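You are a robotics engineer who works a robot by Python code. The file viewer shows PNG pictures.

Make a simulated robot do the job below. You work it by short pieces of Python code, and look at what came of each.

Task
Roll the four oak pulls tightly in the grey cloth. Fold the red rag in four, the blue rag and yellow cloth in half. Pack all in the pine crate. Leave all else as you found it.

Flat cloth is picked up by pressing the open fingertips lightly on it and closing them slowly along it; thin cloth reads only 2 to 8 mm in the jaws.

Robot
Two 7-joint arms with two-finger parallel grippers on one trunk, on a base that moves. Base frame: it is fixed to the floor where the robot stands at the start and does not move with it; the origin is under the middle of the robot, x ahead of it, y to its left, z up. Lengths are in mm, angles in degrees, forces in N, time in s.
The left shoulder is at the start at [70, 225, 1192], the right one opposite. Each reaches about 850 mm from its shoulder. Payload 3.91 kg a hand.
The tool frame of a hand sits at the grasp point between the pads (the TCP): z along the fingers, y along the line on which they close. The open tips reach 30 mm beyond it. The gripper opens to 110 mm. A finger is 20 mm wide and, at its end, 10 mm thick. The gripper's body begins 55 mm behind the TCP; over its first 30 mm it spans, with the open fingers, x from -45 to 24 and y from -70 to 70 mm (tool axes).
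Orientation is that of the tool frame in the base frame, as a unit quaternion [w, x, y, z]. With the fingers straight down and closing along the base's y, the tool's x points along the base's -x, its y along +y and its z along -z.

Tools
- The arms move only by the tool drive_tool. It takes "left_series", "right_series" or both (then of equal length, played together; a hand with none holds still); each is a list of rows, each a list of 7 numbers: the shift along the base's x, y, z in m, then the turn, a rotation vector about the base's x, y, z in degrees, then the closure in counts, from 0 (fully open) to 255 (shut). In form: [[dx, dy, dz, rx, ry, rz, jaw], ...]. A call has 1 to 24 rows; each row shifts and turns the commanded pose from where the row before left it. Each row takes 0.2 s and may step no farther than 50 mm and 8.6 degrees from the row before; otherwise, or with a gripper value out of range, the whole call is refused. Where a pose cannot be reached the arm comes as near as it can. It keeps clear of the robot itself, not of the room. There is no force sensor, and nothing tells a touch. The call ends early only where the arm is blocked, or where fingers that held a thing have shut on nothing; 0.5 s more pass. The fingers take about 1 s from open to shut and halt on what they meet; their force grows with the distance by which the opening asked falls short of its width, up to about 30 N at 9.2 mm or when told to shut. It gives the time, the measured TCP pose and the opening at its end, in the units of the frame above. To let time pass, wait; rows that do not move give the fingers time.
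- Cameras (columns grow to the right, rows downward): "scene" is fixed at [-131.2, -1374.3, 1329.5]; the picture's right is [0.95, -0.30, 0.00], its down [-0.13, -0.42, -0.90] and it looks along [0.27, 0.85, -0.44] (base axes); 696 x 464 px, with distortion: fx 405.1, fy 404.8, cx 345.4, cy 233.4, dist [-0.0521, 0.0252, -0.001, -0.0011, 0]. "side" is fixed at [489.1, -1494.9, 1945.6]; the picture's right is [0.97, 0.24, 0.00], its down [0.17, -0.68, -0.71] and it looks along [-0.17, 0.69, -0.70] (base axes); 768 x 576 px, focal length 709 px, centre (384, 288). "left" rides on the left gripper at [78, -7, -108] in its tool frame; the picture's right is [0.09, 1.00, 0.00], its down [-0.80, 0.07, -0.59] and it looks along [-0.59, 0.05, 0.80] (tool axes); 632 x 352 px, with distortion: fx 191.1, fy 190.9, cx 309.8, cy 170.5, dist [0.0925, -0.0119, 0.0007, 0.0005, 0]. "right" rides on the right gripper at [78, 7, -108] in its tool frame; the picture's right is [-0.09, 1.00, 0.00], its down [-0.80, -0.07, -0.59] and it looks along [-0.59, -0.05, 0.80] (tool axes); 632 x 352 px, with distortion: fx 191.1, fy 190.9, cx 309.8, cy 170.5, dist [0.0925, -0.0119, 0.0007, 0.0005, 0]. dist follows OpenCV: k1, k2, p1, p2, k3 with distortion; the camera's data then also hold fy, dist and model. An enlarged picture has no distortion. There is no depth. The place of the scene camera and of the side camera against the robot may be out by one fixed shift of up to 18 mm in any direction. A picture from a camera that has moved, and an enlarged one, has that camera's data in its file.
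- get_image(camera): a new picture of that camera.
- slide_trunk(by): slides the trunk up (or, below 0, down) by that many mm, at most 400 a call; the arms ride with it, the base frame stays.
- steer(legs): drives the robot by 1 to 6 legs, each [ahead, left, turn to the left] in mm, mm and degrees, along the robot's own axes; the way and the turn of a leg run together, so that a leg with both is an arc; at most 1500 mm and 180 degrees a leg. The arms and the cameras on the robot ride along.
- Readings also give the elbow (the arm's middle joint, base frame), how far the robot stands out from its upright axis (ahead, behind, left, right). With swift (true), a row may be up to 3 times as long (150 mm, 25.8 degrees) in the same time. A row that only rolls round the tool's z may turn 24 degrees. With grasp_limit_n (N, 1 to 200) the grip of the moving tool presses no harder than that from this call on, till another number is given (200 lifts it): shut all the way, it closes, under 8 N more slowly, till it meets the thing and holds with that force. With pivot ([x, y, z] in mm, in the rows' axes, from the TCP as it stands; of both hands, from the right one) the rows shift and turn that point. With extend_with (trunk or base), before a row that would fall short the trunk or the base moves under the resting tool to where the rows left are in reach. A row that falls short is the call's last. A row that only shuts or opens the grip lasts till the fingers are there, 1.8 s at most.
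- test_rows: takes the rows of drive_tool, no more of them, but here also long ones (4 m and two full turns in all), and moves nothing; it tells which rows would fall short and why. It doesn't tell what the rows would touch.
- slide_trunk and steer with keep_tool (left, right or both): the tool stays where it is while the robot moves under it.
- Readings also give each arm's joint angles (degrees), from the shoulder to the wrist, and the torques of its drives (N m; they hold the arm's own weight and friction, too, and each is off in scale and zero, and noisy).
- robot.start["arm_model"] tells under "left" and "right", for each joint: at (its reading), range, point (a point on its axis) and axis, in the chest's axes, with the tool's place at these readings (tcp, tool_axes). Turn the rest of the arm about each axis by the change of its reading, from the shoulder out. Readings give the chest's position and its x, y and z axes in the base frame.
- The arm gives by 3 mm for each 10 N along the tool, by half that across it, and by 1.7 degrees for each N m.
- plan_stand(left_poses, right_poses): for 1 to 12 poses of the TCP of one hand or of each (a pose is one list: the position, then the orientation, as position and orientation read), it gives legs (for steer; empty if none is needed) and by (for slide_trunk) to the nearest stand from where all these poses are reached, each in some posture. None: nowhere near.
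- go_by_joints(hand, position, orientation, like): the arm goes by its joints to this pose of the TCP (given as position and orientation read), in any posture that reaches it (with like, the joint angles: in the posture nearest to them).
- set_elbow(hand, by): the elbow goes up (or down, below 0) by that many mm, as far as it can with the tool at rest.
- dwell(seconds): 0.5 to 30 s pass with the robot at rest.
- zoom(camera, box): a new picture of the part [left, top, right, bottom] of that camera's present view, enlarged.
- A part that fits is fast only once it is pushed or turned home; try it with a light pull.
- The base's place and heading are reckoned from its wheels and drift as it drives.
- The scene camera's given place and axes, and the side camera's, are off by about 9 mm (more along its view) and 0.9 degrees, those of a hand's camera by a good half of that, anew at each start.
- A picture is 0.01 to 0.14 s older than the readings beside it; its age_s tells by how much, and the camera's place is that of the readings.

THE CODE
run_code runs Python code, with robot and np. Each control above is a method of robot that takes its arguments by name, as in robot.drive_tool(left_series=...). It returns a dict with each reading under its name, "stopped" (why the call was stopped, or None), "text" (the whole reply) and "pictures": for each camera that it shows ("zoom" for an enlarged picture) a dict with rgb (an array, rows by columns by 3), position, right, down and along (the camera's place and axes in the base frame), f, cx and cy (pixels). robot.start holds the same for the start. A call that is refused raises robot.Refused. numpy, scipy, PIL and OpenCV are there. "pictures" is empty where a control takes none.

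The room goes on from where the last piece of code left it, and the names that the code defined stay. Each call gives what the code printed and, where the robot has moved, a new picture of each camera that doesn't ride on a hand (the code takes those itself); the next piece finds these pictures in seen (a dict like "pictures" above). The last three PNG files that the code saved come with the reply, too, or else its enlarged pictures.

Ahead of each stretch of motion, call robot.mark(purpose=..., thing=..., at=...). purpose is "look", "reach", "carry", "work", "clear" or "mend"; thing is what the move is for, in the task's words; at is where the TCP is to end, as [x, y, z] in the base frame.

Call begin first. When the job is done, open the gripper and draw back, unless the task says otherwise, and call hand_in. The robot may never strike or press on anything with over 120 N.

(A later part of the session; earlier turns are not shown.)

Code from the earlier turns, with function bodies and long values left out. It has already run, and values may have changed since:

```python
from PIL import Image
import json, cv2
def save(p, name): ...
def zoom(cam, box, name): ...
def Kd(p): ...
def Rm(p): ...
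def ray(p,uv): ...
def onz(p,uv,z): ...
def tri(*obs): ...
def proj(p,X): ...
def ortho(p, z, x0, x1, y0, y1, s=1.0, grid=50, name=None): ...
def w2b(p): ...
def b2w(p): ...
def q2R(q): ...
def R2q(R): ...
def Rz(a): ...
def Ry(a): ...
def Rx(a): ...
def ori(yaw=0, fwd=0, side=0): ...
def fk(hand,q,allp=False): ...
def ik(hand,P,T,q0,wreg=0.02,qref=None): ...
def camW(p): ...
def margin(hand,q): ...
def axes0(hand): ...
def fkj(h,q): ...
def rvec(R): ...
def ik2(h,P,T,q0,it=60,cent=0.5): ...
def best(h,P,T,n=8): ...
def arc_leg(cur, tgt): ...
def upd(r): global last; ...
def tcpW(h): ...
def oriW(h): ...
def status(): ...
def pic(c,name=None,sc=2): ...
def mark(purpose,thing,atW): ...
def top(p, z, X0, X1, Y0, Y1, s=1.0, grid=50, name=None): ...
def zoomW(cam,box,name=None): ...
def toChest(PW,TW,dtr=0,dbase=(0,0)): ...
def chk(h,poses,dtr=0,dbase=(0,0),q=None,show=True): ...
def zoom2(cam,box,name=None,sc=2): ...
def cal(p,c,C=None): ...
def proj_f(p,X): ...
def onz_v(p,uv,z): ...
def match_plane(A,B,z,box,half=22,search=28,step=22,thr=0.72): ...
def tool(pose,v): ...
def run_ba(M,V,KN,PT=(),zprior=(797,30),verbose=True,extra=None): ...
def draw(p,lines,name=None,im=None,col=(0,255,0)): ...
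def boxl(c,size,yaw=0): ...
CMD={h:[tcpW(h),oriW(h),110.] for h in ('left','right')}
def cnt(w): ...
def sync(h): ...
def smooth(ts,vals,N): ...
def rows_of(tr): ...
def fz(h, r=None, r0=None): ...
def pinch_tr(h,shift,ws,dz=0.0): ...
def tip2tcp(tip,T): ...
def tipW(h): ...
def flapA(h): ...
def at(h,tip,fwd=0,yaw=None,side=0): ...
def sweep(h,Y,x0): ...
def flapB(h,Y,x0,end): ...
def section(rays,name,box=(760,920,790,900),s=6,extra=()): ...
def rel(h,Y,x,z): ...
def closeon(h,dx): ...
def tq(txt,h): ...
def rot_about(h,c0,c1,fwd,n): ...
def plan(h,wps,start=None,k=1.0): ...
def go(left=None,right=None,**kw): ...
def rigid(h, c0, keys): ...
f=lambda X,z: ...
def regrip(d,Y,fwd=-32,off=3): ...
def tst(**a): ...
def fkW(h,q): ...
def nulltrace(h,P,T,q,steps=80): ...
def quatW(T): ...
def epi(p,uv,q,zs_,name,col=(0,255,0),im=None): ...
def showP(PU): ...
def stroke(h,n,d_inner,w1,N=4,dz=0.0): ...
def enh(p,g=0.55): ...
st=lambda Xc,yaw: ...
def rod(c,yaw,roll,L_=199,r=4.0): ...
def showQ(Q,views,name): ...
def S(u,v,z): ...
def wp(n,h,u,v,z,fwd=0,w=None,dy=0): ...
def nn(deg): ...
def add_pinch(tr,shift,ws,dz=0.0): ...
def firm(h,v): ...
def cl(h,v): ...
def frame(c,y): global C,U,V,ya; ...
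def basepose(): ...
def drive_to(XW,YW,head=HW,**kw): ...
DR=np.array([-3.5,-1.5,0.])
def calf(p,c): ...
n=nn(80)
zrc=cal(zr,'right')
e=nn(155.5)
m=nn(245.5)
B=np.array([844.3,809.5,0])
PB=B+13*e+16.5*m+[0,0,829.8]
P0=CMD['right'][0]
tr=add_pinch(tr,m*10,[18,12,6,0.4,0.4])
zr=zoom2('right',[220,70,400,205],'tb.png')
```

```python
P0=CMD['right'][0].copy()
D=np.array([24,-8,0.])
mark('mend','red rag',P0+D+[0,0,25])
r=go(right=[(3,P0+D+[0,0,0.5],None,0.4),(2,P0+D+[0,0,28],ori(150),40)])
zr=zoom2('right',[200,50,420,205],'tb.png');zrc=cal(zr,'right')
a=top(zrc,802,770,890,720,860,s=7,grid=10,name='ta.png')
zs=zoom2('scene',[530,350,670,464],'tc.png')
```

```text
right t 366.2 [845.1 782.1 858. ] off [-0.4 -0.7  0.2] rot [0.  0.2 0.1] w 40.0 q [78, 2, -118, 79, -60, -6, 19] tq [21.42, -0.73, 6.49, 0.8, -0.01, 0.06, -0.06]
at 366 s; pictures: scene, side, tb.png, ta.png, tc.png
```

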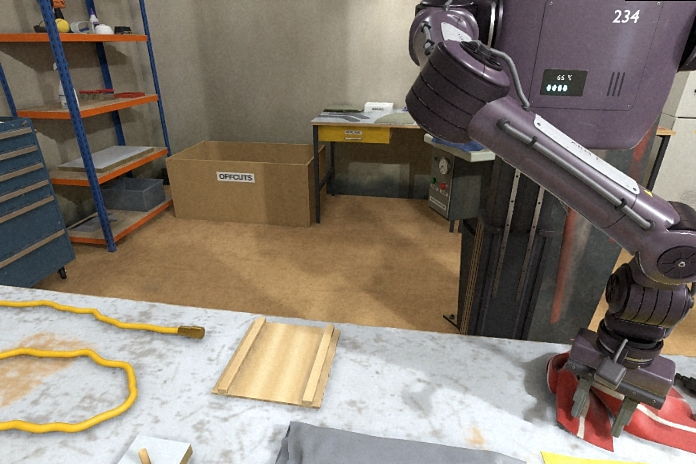

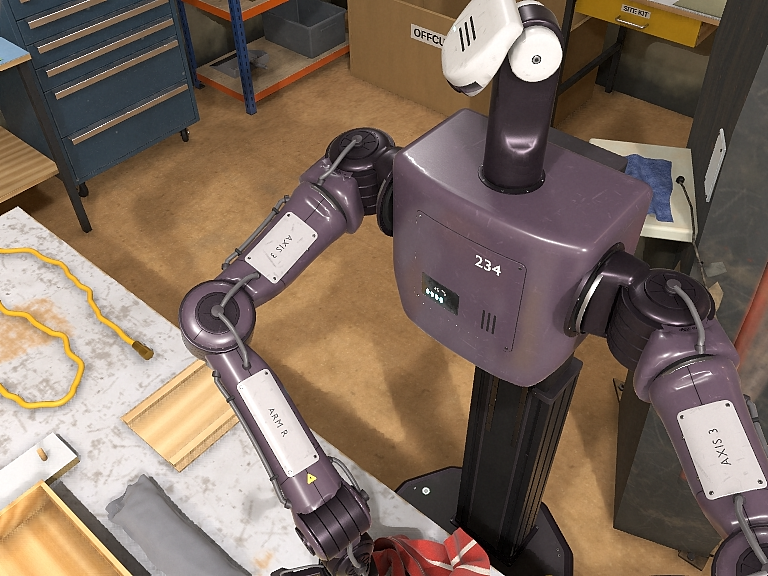

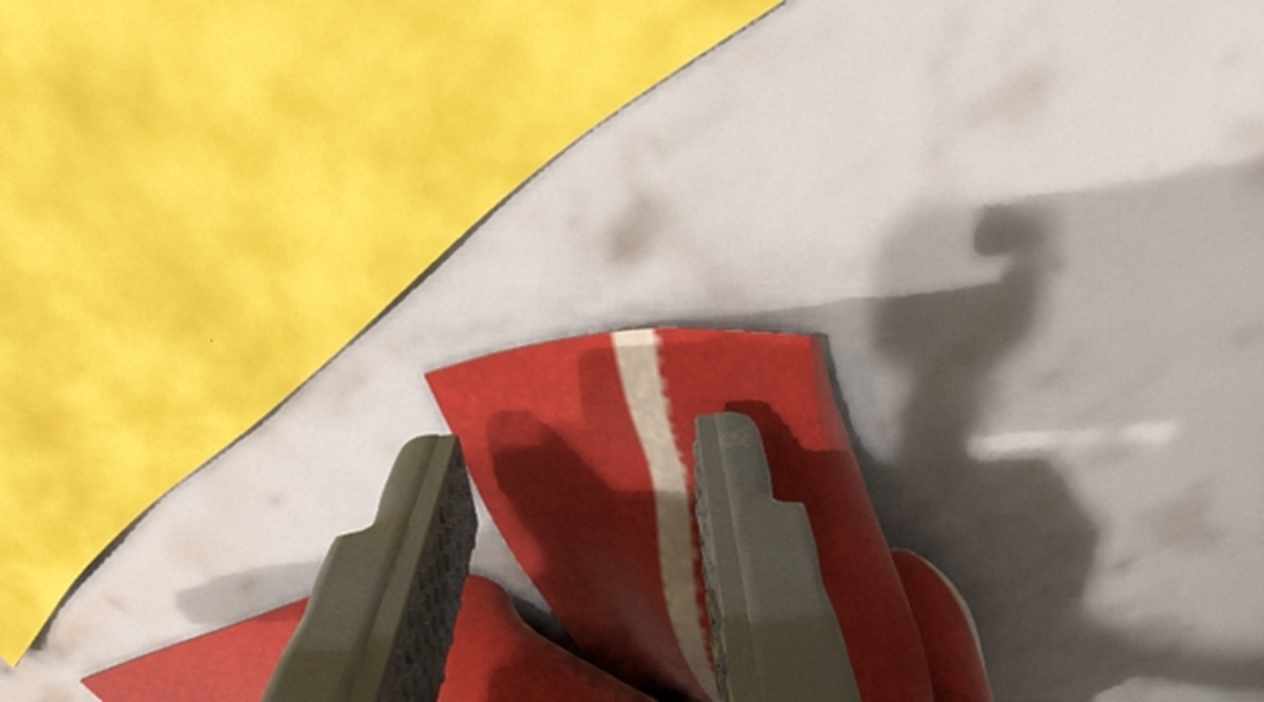

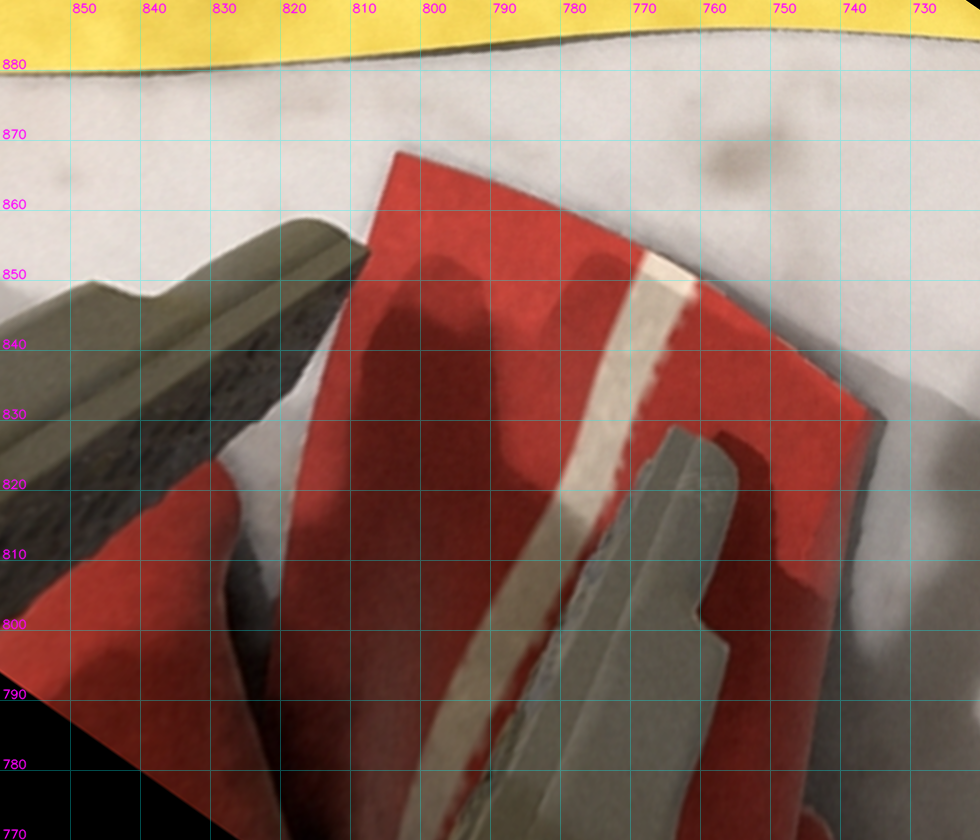

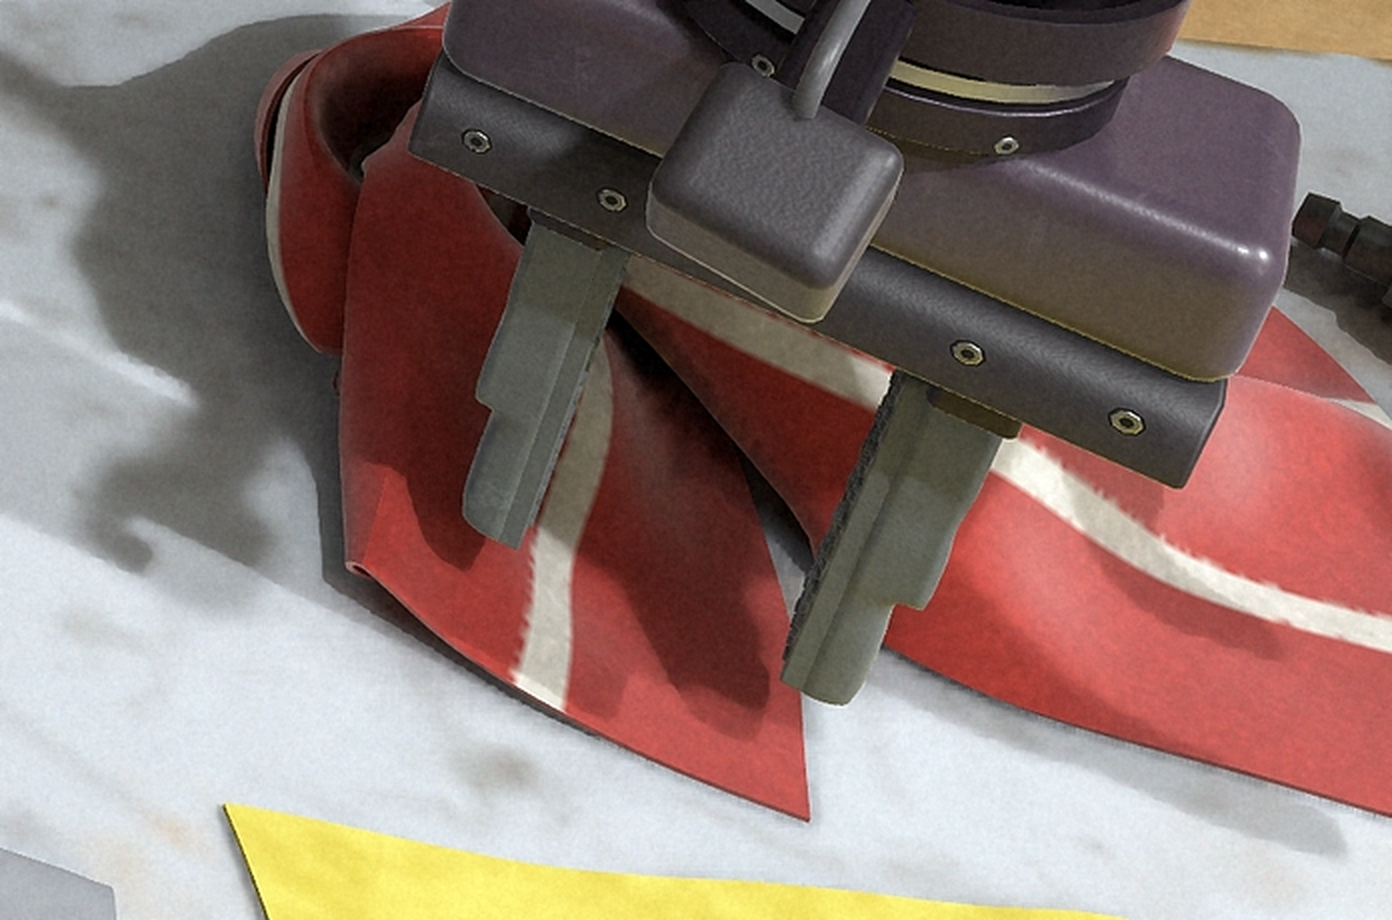

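```python
e=nn(161);m=nn(251);B=np.array([868.3,804.3,0])
PB=B+13*e+26.5*m+[0,0,829.6]
mark('mend','red rag',PB)
tr=plan('right',[(1,PB+[0,0,14],ori(158),37),(1,PB+[0,0,5],ori(161),37),(2,PB,None,37)])
tr=add_pinch(tr,m*0,[33,29,24,19,13,6,0.4,0.4])
r=go(right={'tr':tr})
zr=zoom2('right',[220,70,400,205],'tb.png')
zs=zoom2('scene',[530,370,660,464],'tc.png')
```

```text
right t 369.6 [847.6 782.5 832.5] off [ 0.2 -1.   2.9] rot [-0.1  0.1 -0.1] w 2.4 q [78, -1, -122, 75, -56, -4, 8] tq [18.43, -0.58, 5.08, 1.06, 0.45, -0.06, -0.04]
at 370 s; pictures: scene, side, tb.png, tc.png
```

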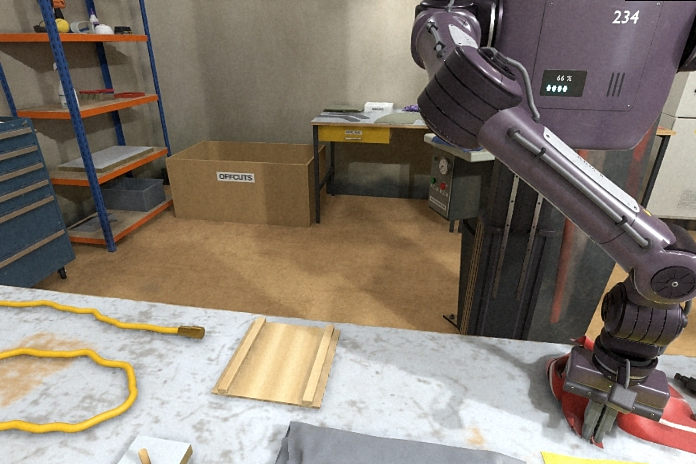

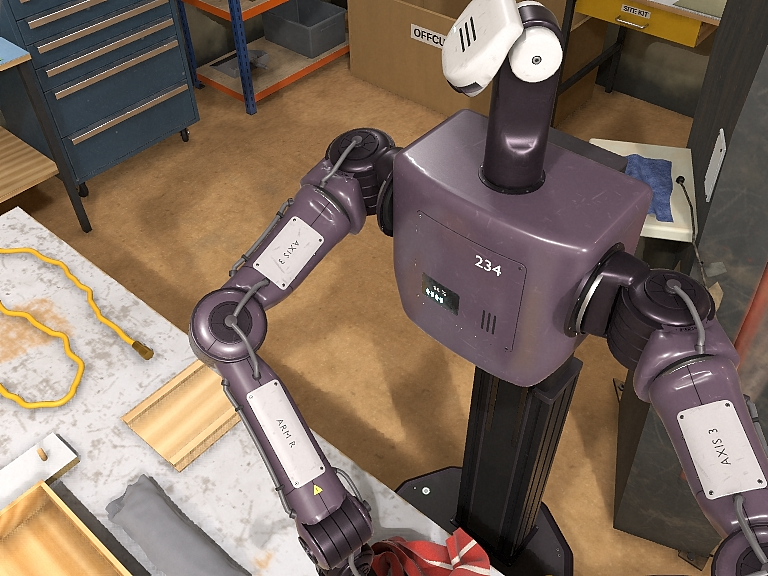

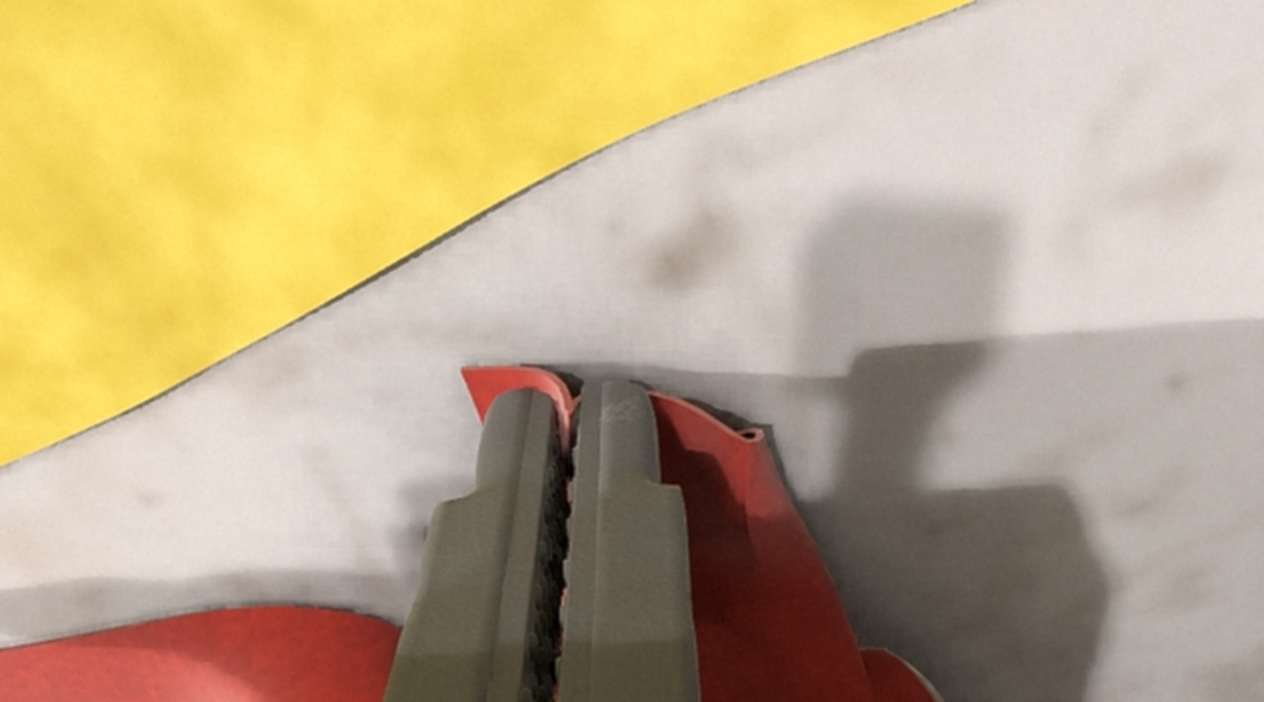

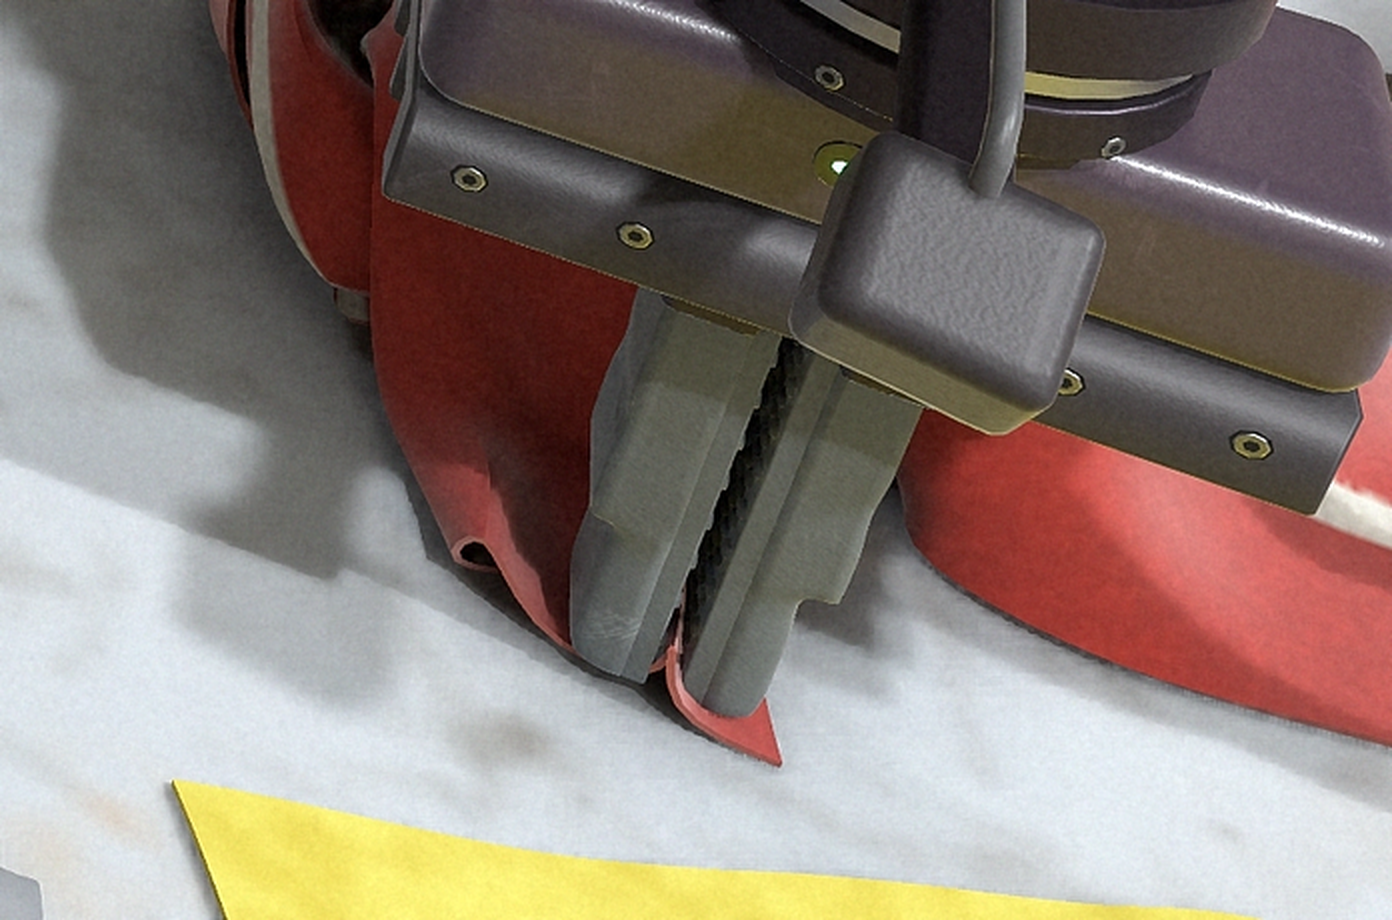

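```python
P0=CMD['right'][0].copy()
R=[(2,P0+[2,-5,30],ori(152),0.4),(4,(862,735,915),ori(112),0.4)]
L=[(2,(865,965,915),ori(-105),34),(4,(826,918,868),ori(-107.5),37)]
print(tst(left=L,right=R))
mark('reach','red rag',L[-1][1])
r=go(left=L,right=R)
zl=zoom2('left',[200,40,440,205],'tb.png');zlc=cal(zl,'left')
a=top(zlc,802,760,890,850,990,s=7,grid=10,name='ta.png')
zs=zoom2('scene',[500,300,696,464],'tc.png')
```

```text
every row is in reach
left t 372.7 [826.  916.3 868.1] off [ 0.  -1.7  0.1] rot [-0.1  0.1  0.2] w 36.8 q [79, 38, -117, 103, -59, -15, 45] tq [14.86, 0.58, 8.2, 2.4, -0.05, -0.14, 0.05]
right t 372.7 [862.1 734.2 915.3] off [ 0.1 -0.8  0.3] rot [0.1 0.  0.1] w 2.4 q [81, 14, -108, 90, -69, -8, 53] tq [22.37, -0.28, 7.07, 1.23, 0.03, 0.07, 0.01]
at 373 s; pictures: scene, side, tb.png, ta.png, tc.png
```

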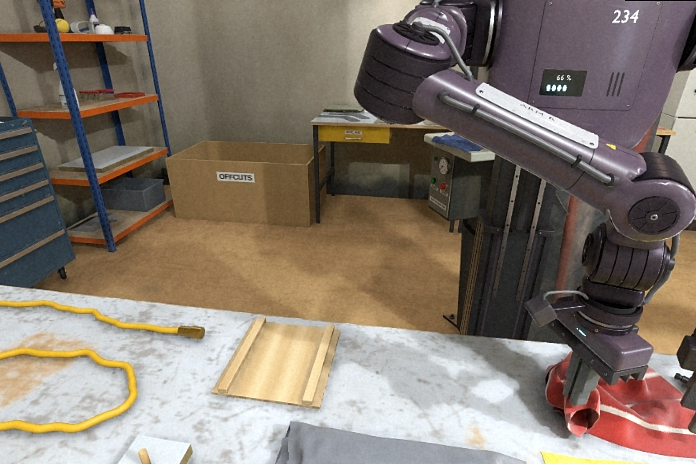

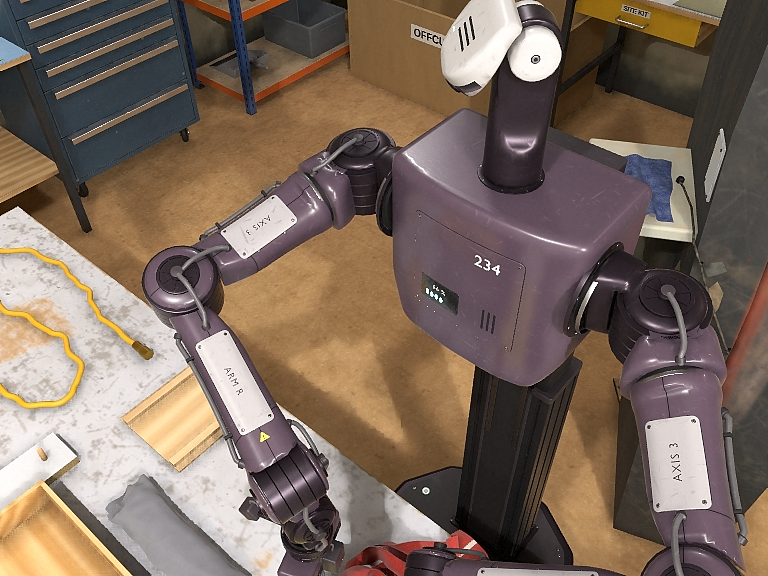

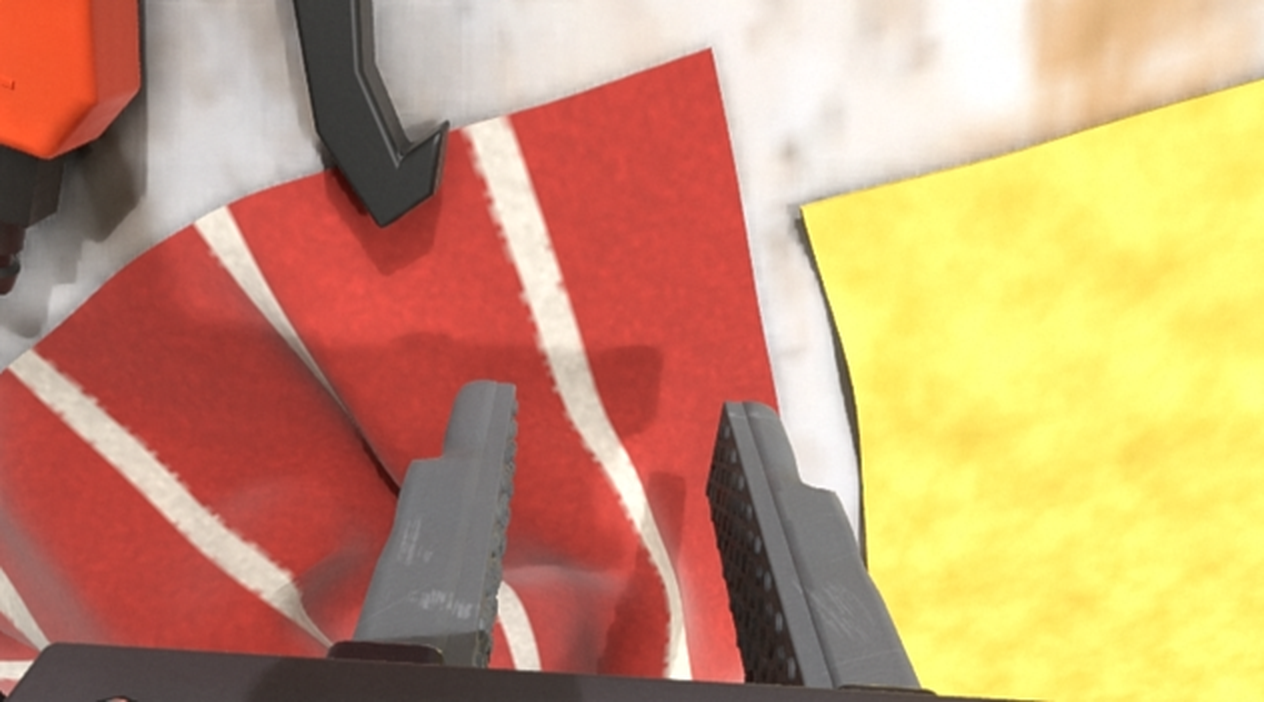

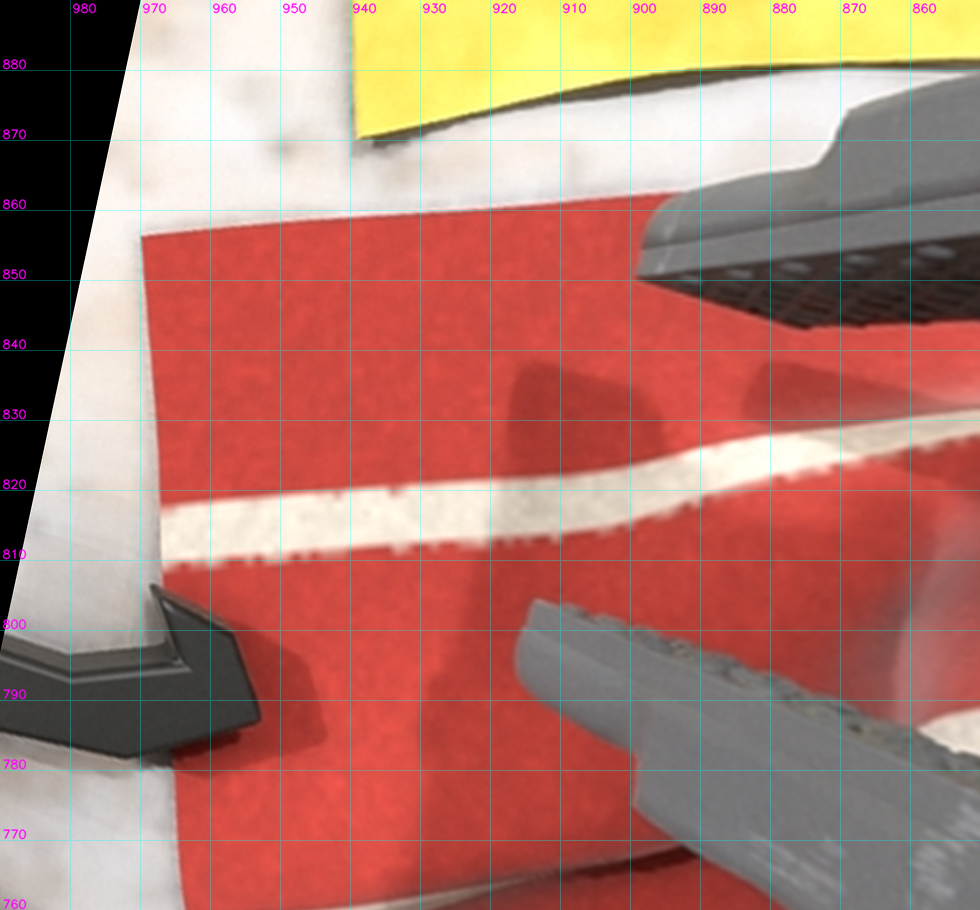

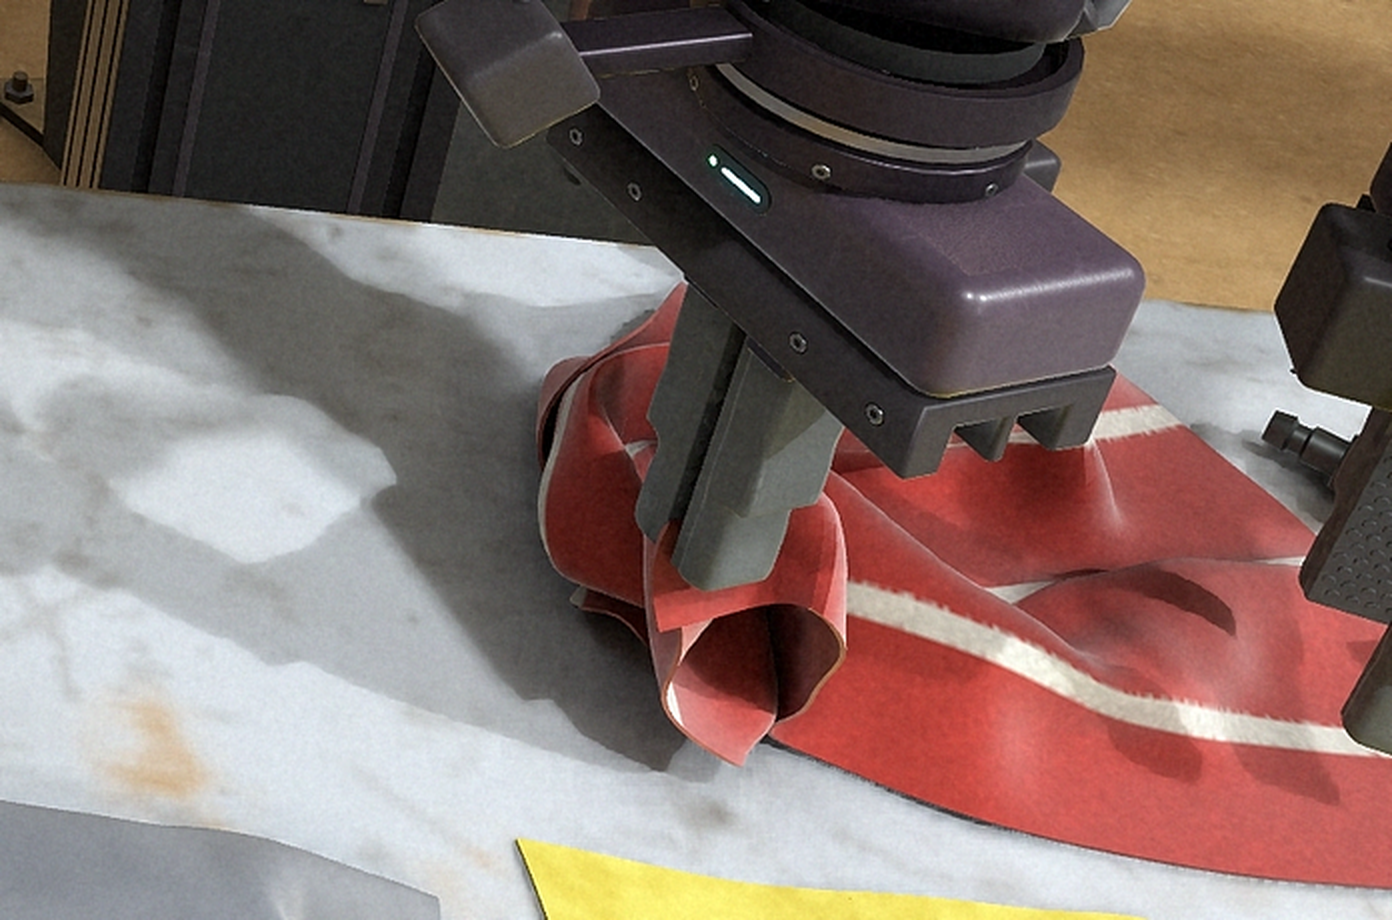

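```python
e=nn(-85.5);m=nn(184.5);A=np.array([856.5,970.5,0])
PA=A+24*e+25.5*m+[0,0,829.6]
print(PA)
mark('reach','red rag',PA)
tr=plan('left',[(3,PA+[0,-2,16],ori(-86),35),(1,PA+[0,0,5],ori(-85.5),35),(2,PA,None,35)])
tr=add_pinch(tr,m*0,[31,27,23,18,12,6,0.4,0.4])
r=go(left={'tr':tr})
zl=zoom2('left',[200,40,440,205],'tb.png')
```

```text
[832.96162629 944.57327705 829.6       ]
Traceback (most recent call last):
  File "code168", line 7, in <module>
    r=go(left={'tr':tr})
  File "code58", line 18, in go
    return _go(**a,**kw)
  File "code19", line 32, in go
    else: assert kw.get('swift') or (ms<=50 and mr<=8.6),(h,ms,mr)
                 ^^^^^^^^^^^^^^^^^^^^^^^^^^^^^^^^^^^^^^^
AssertionError: ('left', np.float64(13.376449775377148), np.float64(9.088935771214253))
at 373 s; pictures: none, as the robot has not moved
```

```python
print(CMD['left'][0],CMD['left'][2])
tr=plan('left',[(4,PA+[0,-2,16],ori(-87),35),(1,PA+[0,0,5],ori(-85.5),35),(2,PA,None,35)])
tr=add_pinch(tr,m*0,[31,27,23,18,12,6,0.4,0.4])
r=go(left={'tr':tr})
zl=zoom2('left',[200,40,440,205],'tb.png')
```

```text
[826. 918. 868.] 37.0
left t 377.0 [833.1 941.8 831.8] off [ 0.1 -2.8  2.2] rot [ 0.1 -0.2  0.2] w 2.4 q [74, 40, -116, 97, -55, -17, 59] tq [13.7, 1.05, 6.73, 0.92, 0.22, -0.14, 0.01]
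at 377 s; pictures: scene, side, tb.png
```

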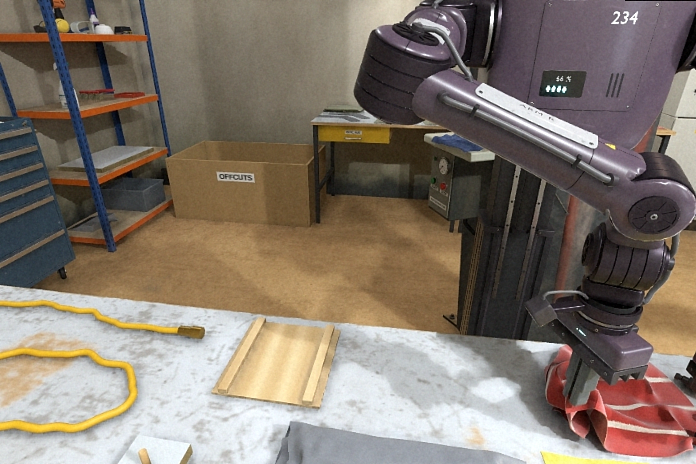

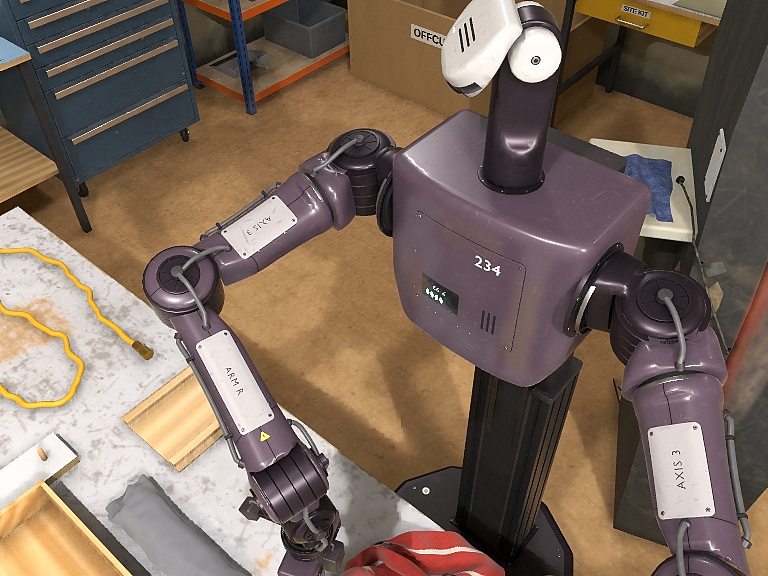

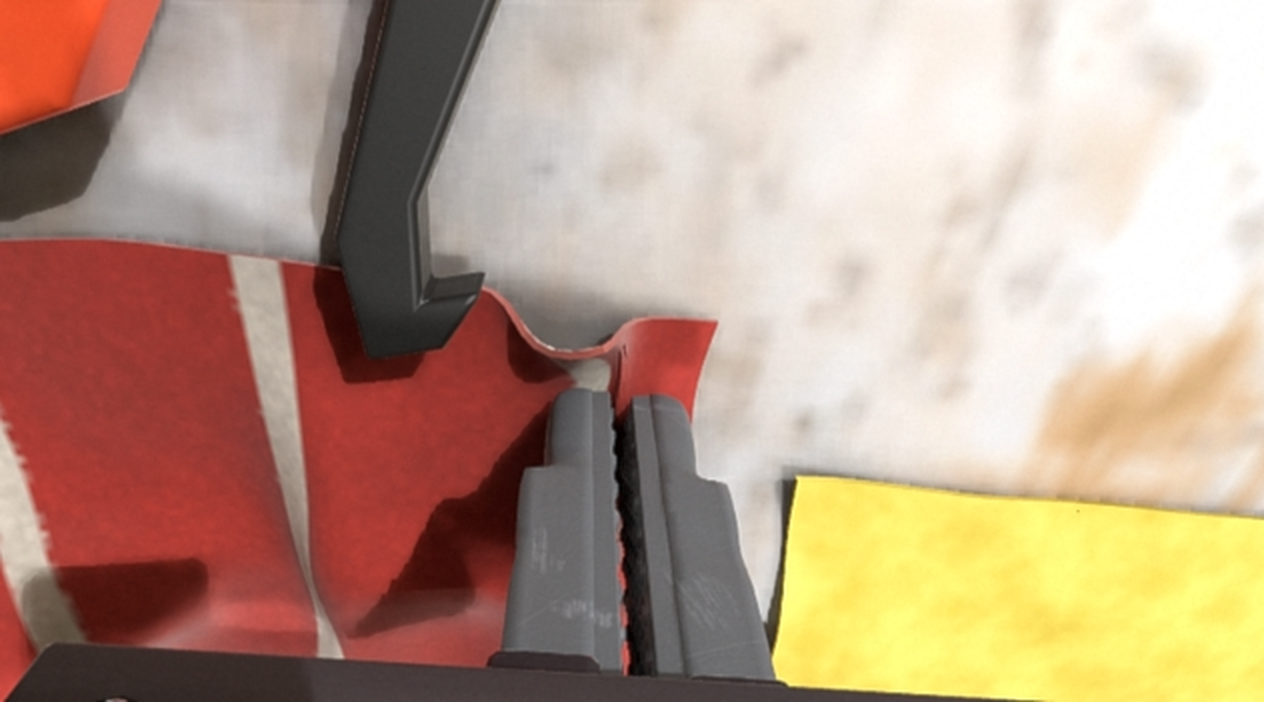

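```python
L=[(1,(833,938,835),None,0.4),(2,(832,897,842),ori(-88),0.4),(3,(822,876,920),ori(-90,3),0.4),(6,(800,865,1120),ori(-90,15),0.4),(2,(795,865,1175),ori(-90,18),0.4)]
R=[(1,(861,730,916),ori(110),0.4),(2,(853,685,922),ori(100),0.4),(3,(832,645,965),ori(92,5),0.4),(6,(800,616,1125),ori(90,15),0.4),(2,(795,615,1175),ori(90,18),0.4)]
print(tst(left=L,right=R))
mark('work','red rag',L[-1][1])
r=go(left=L,right=R)
zs=zoom2('scene',[440,130,696,440],'ta.png')
pl=pic('left','tb.png');pr=pic('right','tc.png')
```

```text
every row is in reach
left t 381.0 [ 793.9  863.4 1175.7] off [-1.1 -1.6  0.7] rot [0.2 0.1 0.2] w 2.4 q [136, 35, -110, 140, -71, 12, 102] tq [10.88, -0.47, 7.2, -4.63, -0.3, -0.41, 0.01]
right t 381.0 [ 795.2  613.3 1174.9] off [ 0.2 -1.7 -0.1] rot [-0.  -0.2 -0. ] w 2.4 q [137, 43, -112, 142, -72, 11, 97] tq [13.01, -1.37, 5.03, -6.04, -0.14, -0.4, -0.04]
at 383 s; pictures: scene, side, ta.png, tb.png, tc.png
```

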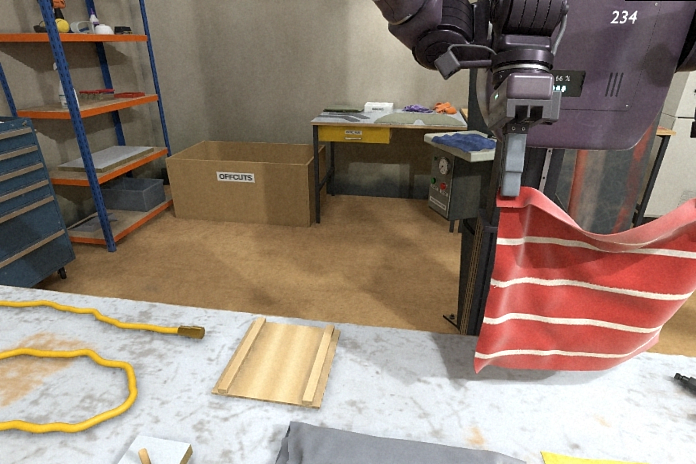

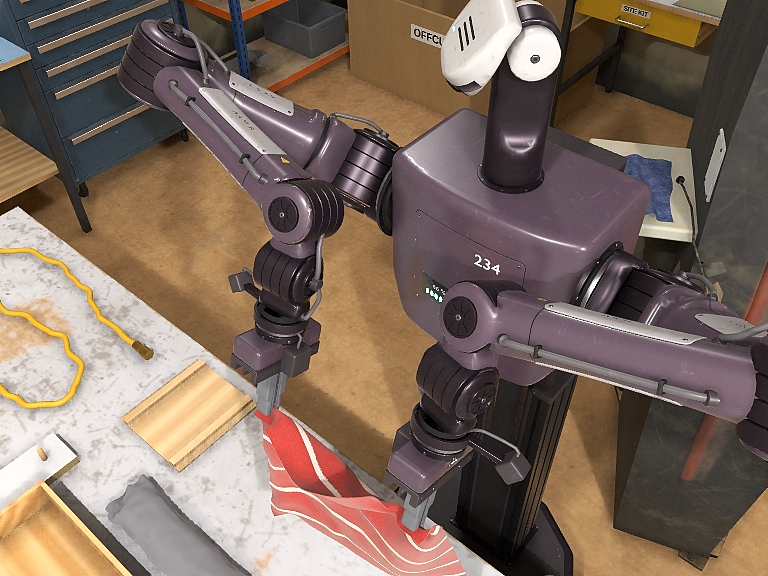

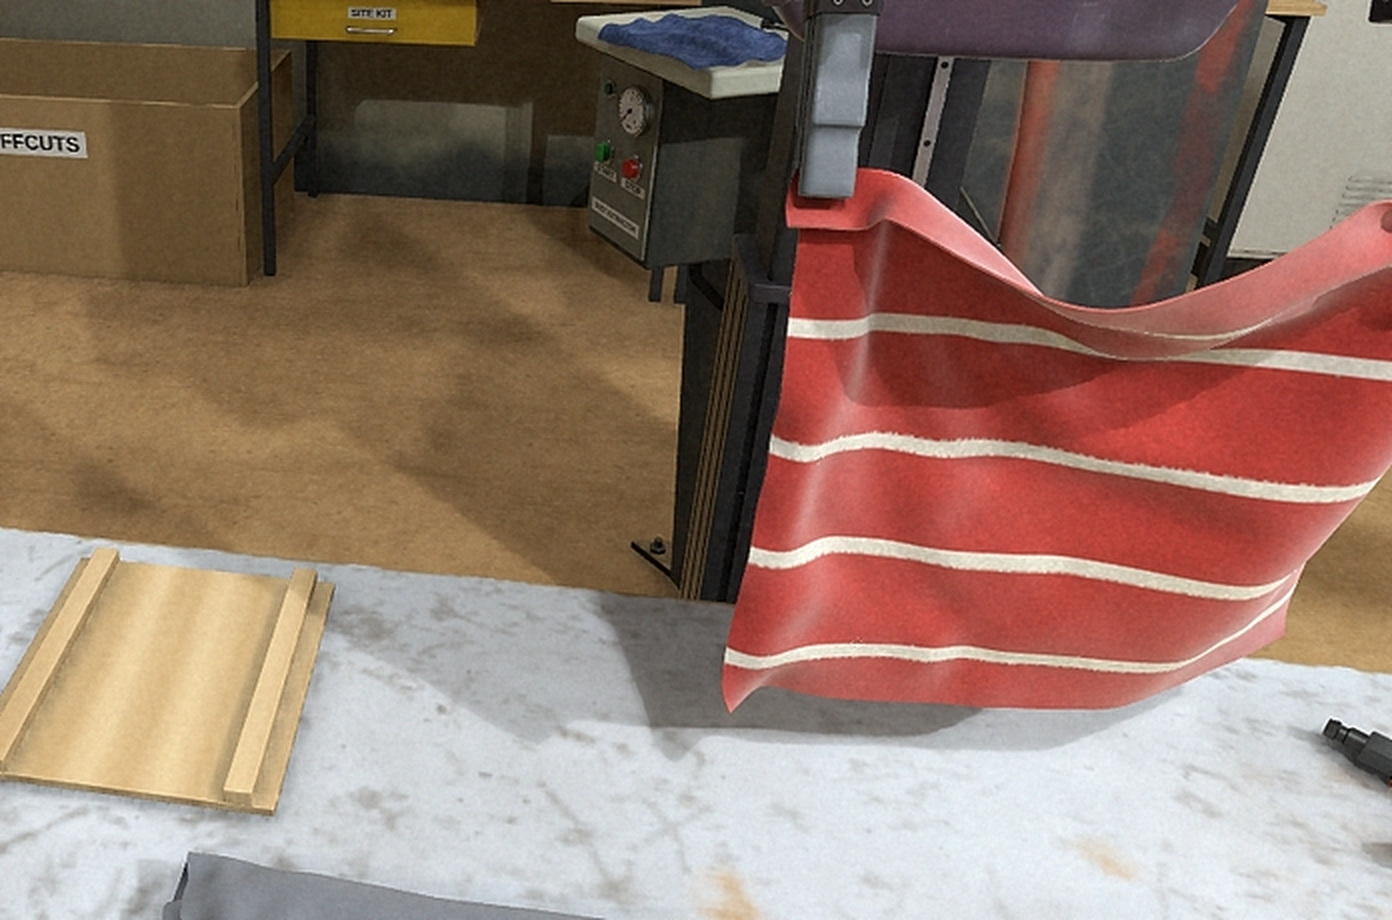

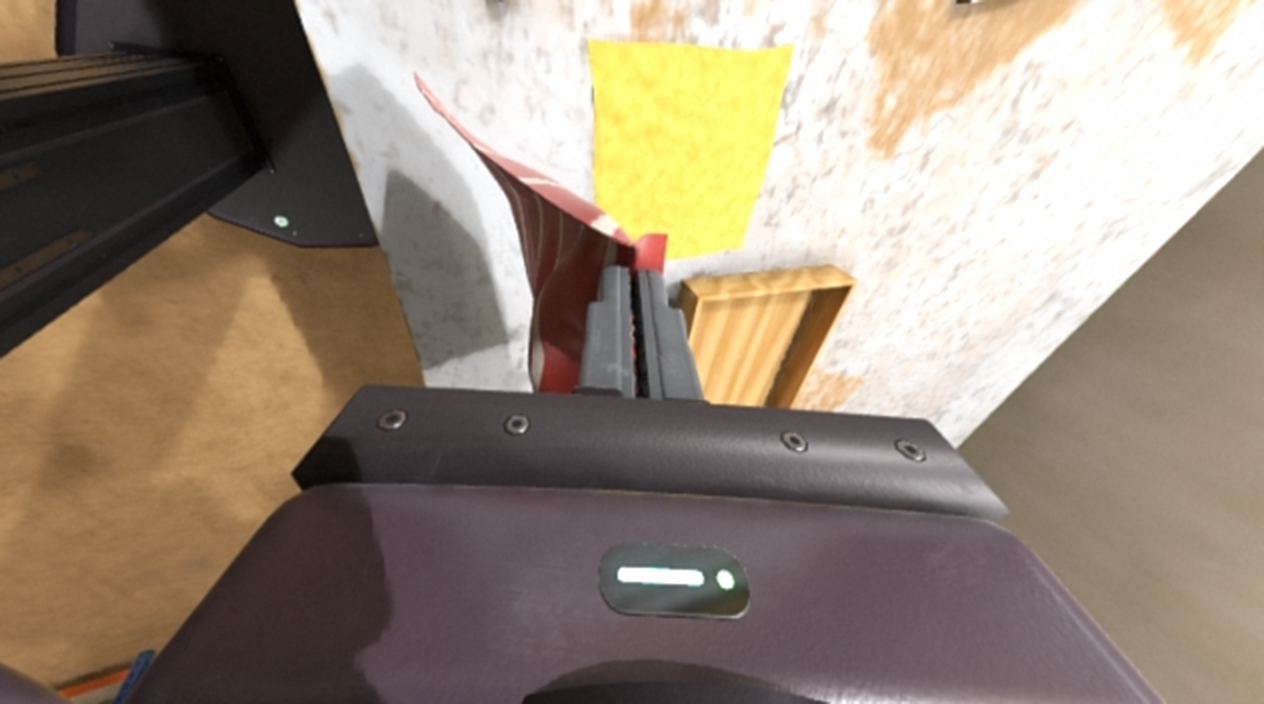

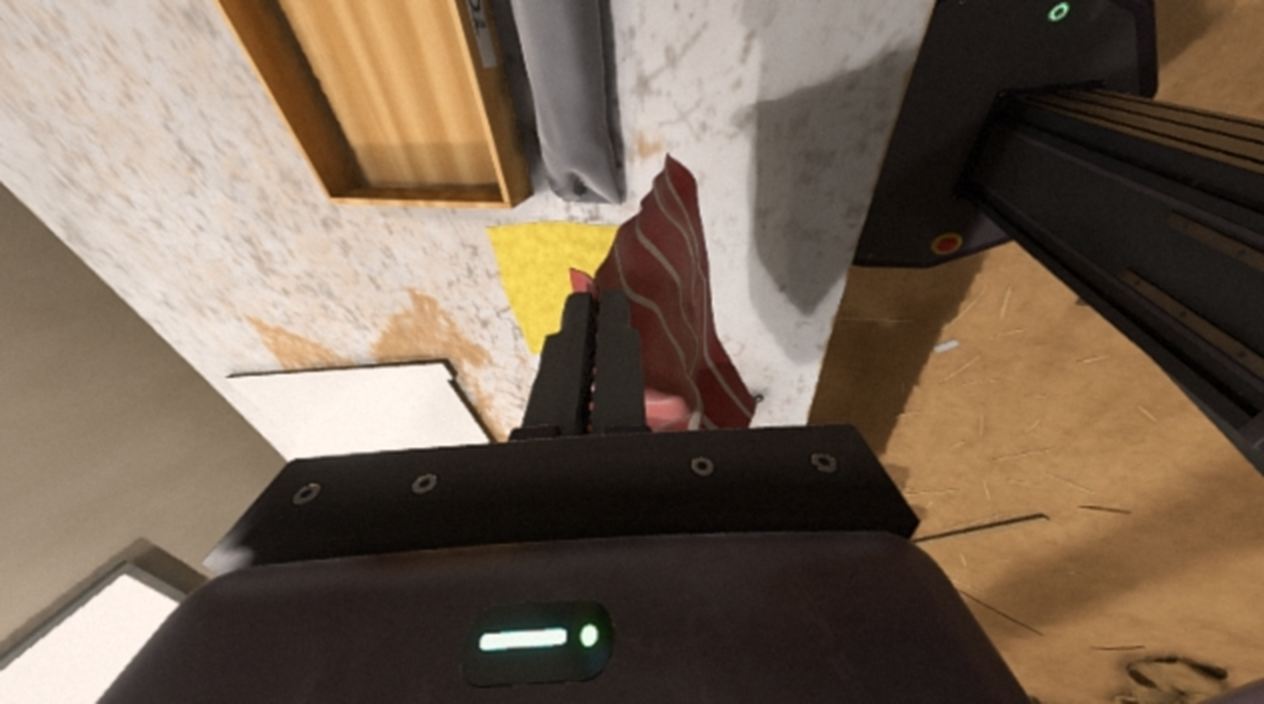

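```python
zsc=calf(zs,'scene');plc=cal(pl,'left');prc=cal(pr,'right')
z2=zoom2('side',[240,390,490,576],'ta.png');z2c=calf(z2,'side')
print('BR',tri((zsc,(729,713)),(prc,(668/2,153/2))))
print('BL',tri((zsc,(1284,637)),(plc,(416/2,73/2))))
for h in ['left','right']: print(h,tipW(h).round(1),np.ravel(proj_f(zsc,tipW(h)[None])).round(),np.ravel(proj_f(z2c,tipW(h)[None])).round())
im=None
for uv,col in [((787,327),(0,255,0)),((770,445),(0,0,255)),((750,558),(0,255,255)),((725,657),(255,255,0)),((1100,312),(255,0,255)),((1120,358),(255,255,255))]:
    o,v=ray(zsc,uv)
    im=z2c['rgb'].copy() if im is None else im
    for X in [740,760,780,800,820,840]:
        P=o+v*(X-o[0])/v[0];u=np.ravel(proj_f(z2c,P[None]));cv2.circle(im,(int(u[0]),int(u[1])),3,col,-1);cv2.putText(im,str(X),(int(u[0])+5,int(u[1])),0,0.5,col,1)
Image.fromarray(im).save('ta.png')
```

```text
BR (array([831.27735197, 606.60769011, 882.91806815]), [0.44056978850810447, 0.4405697885079233])
BL (array([721.05063676, 906.12901482, 882.42683015]), [1.444402006693714, 1.4444020066934842])
left [ 803.1  863.6 1147.1] [1508.  228.] [1054.  836.]
right [ 804.6  613.3 1146.4] [825. 193.] [161. 135.]
at 383 s; pictures: ta.png
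```

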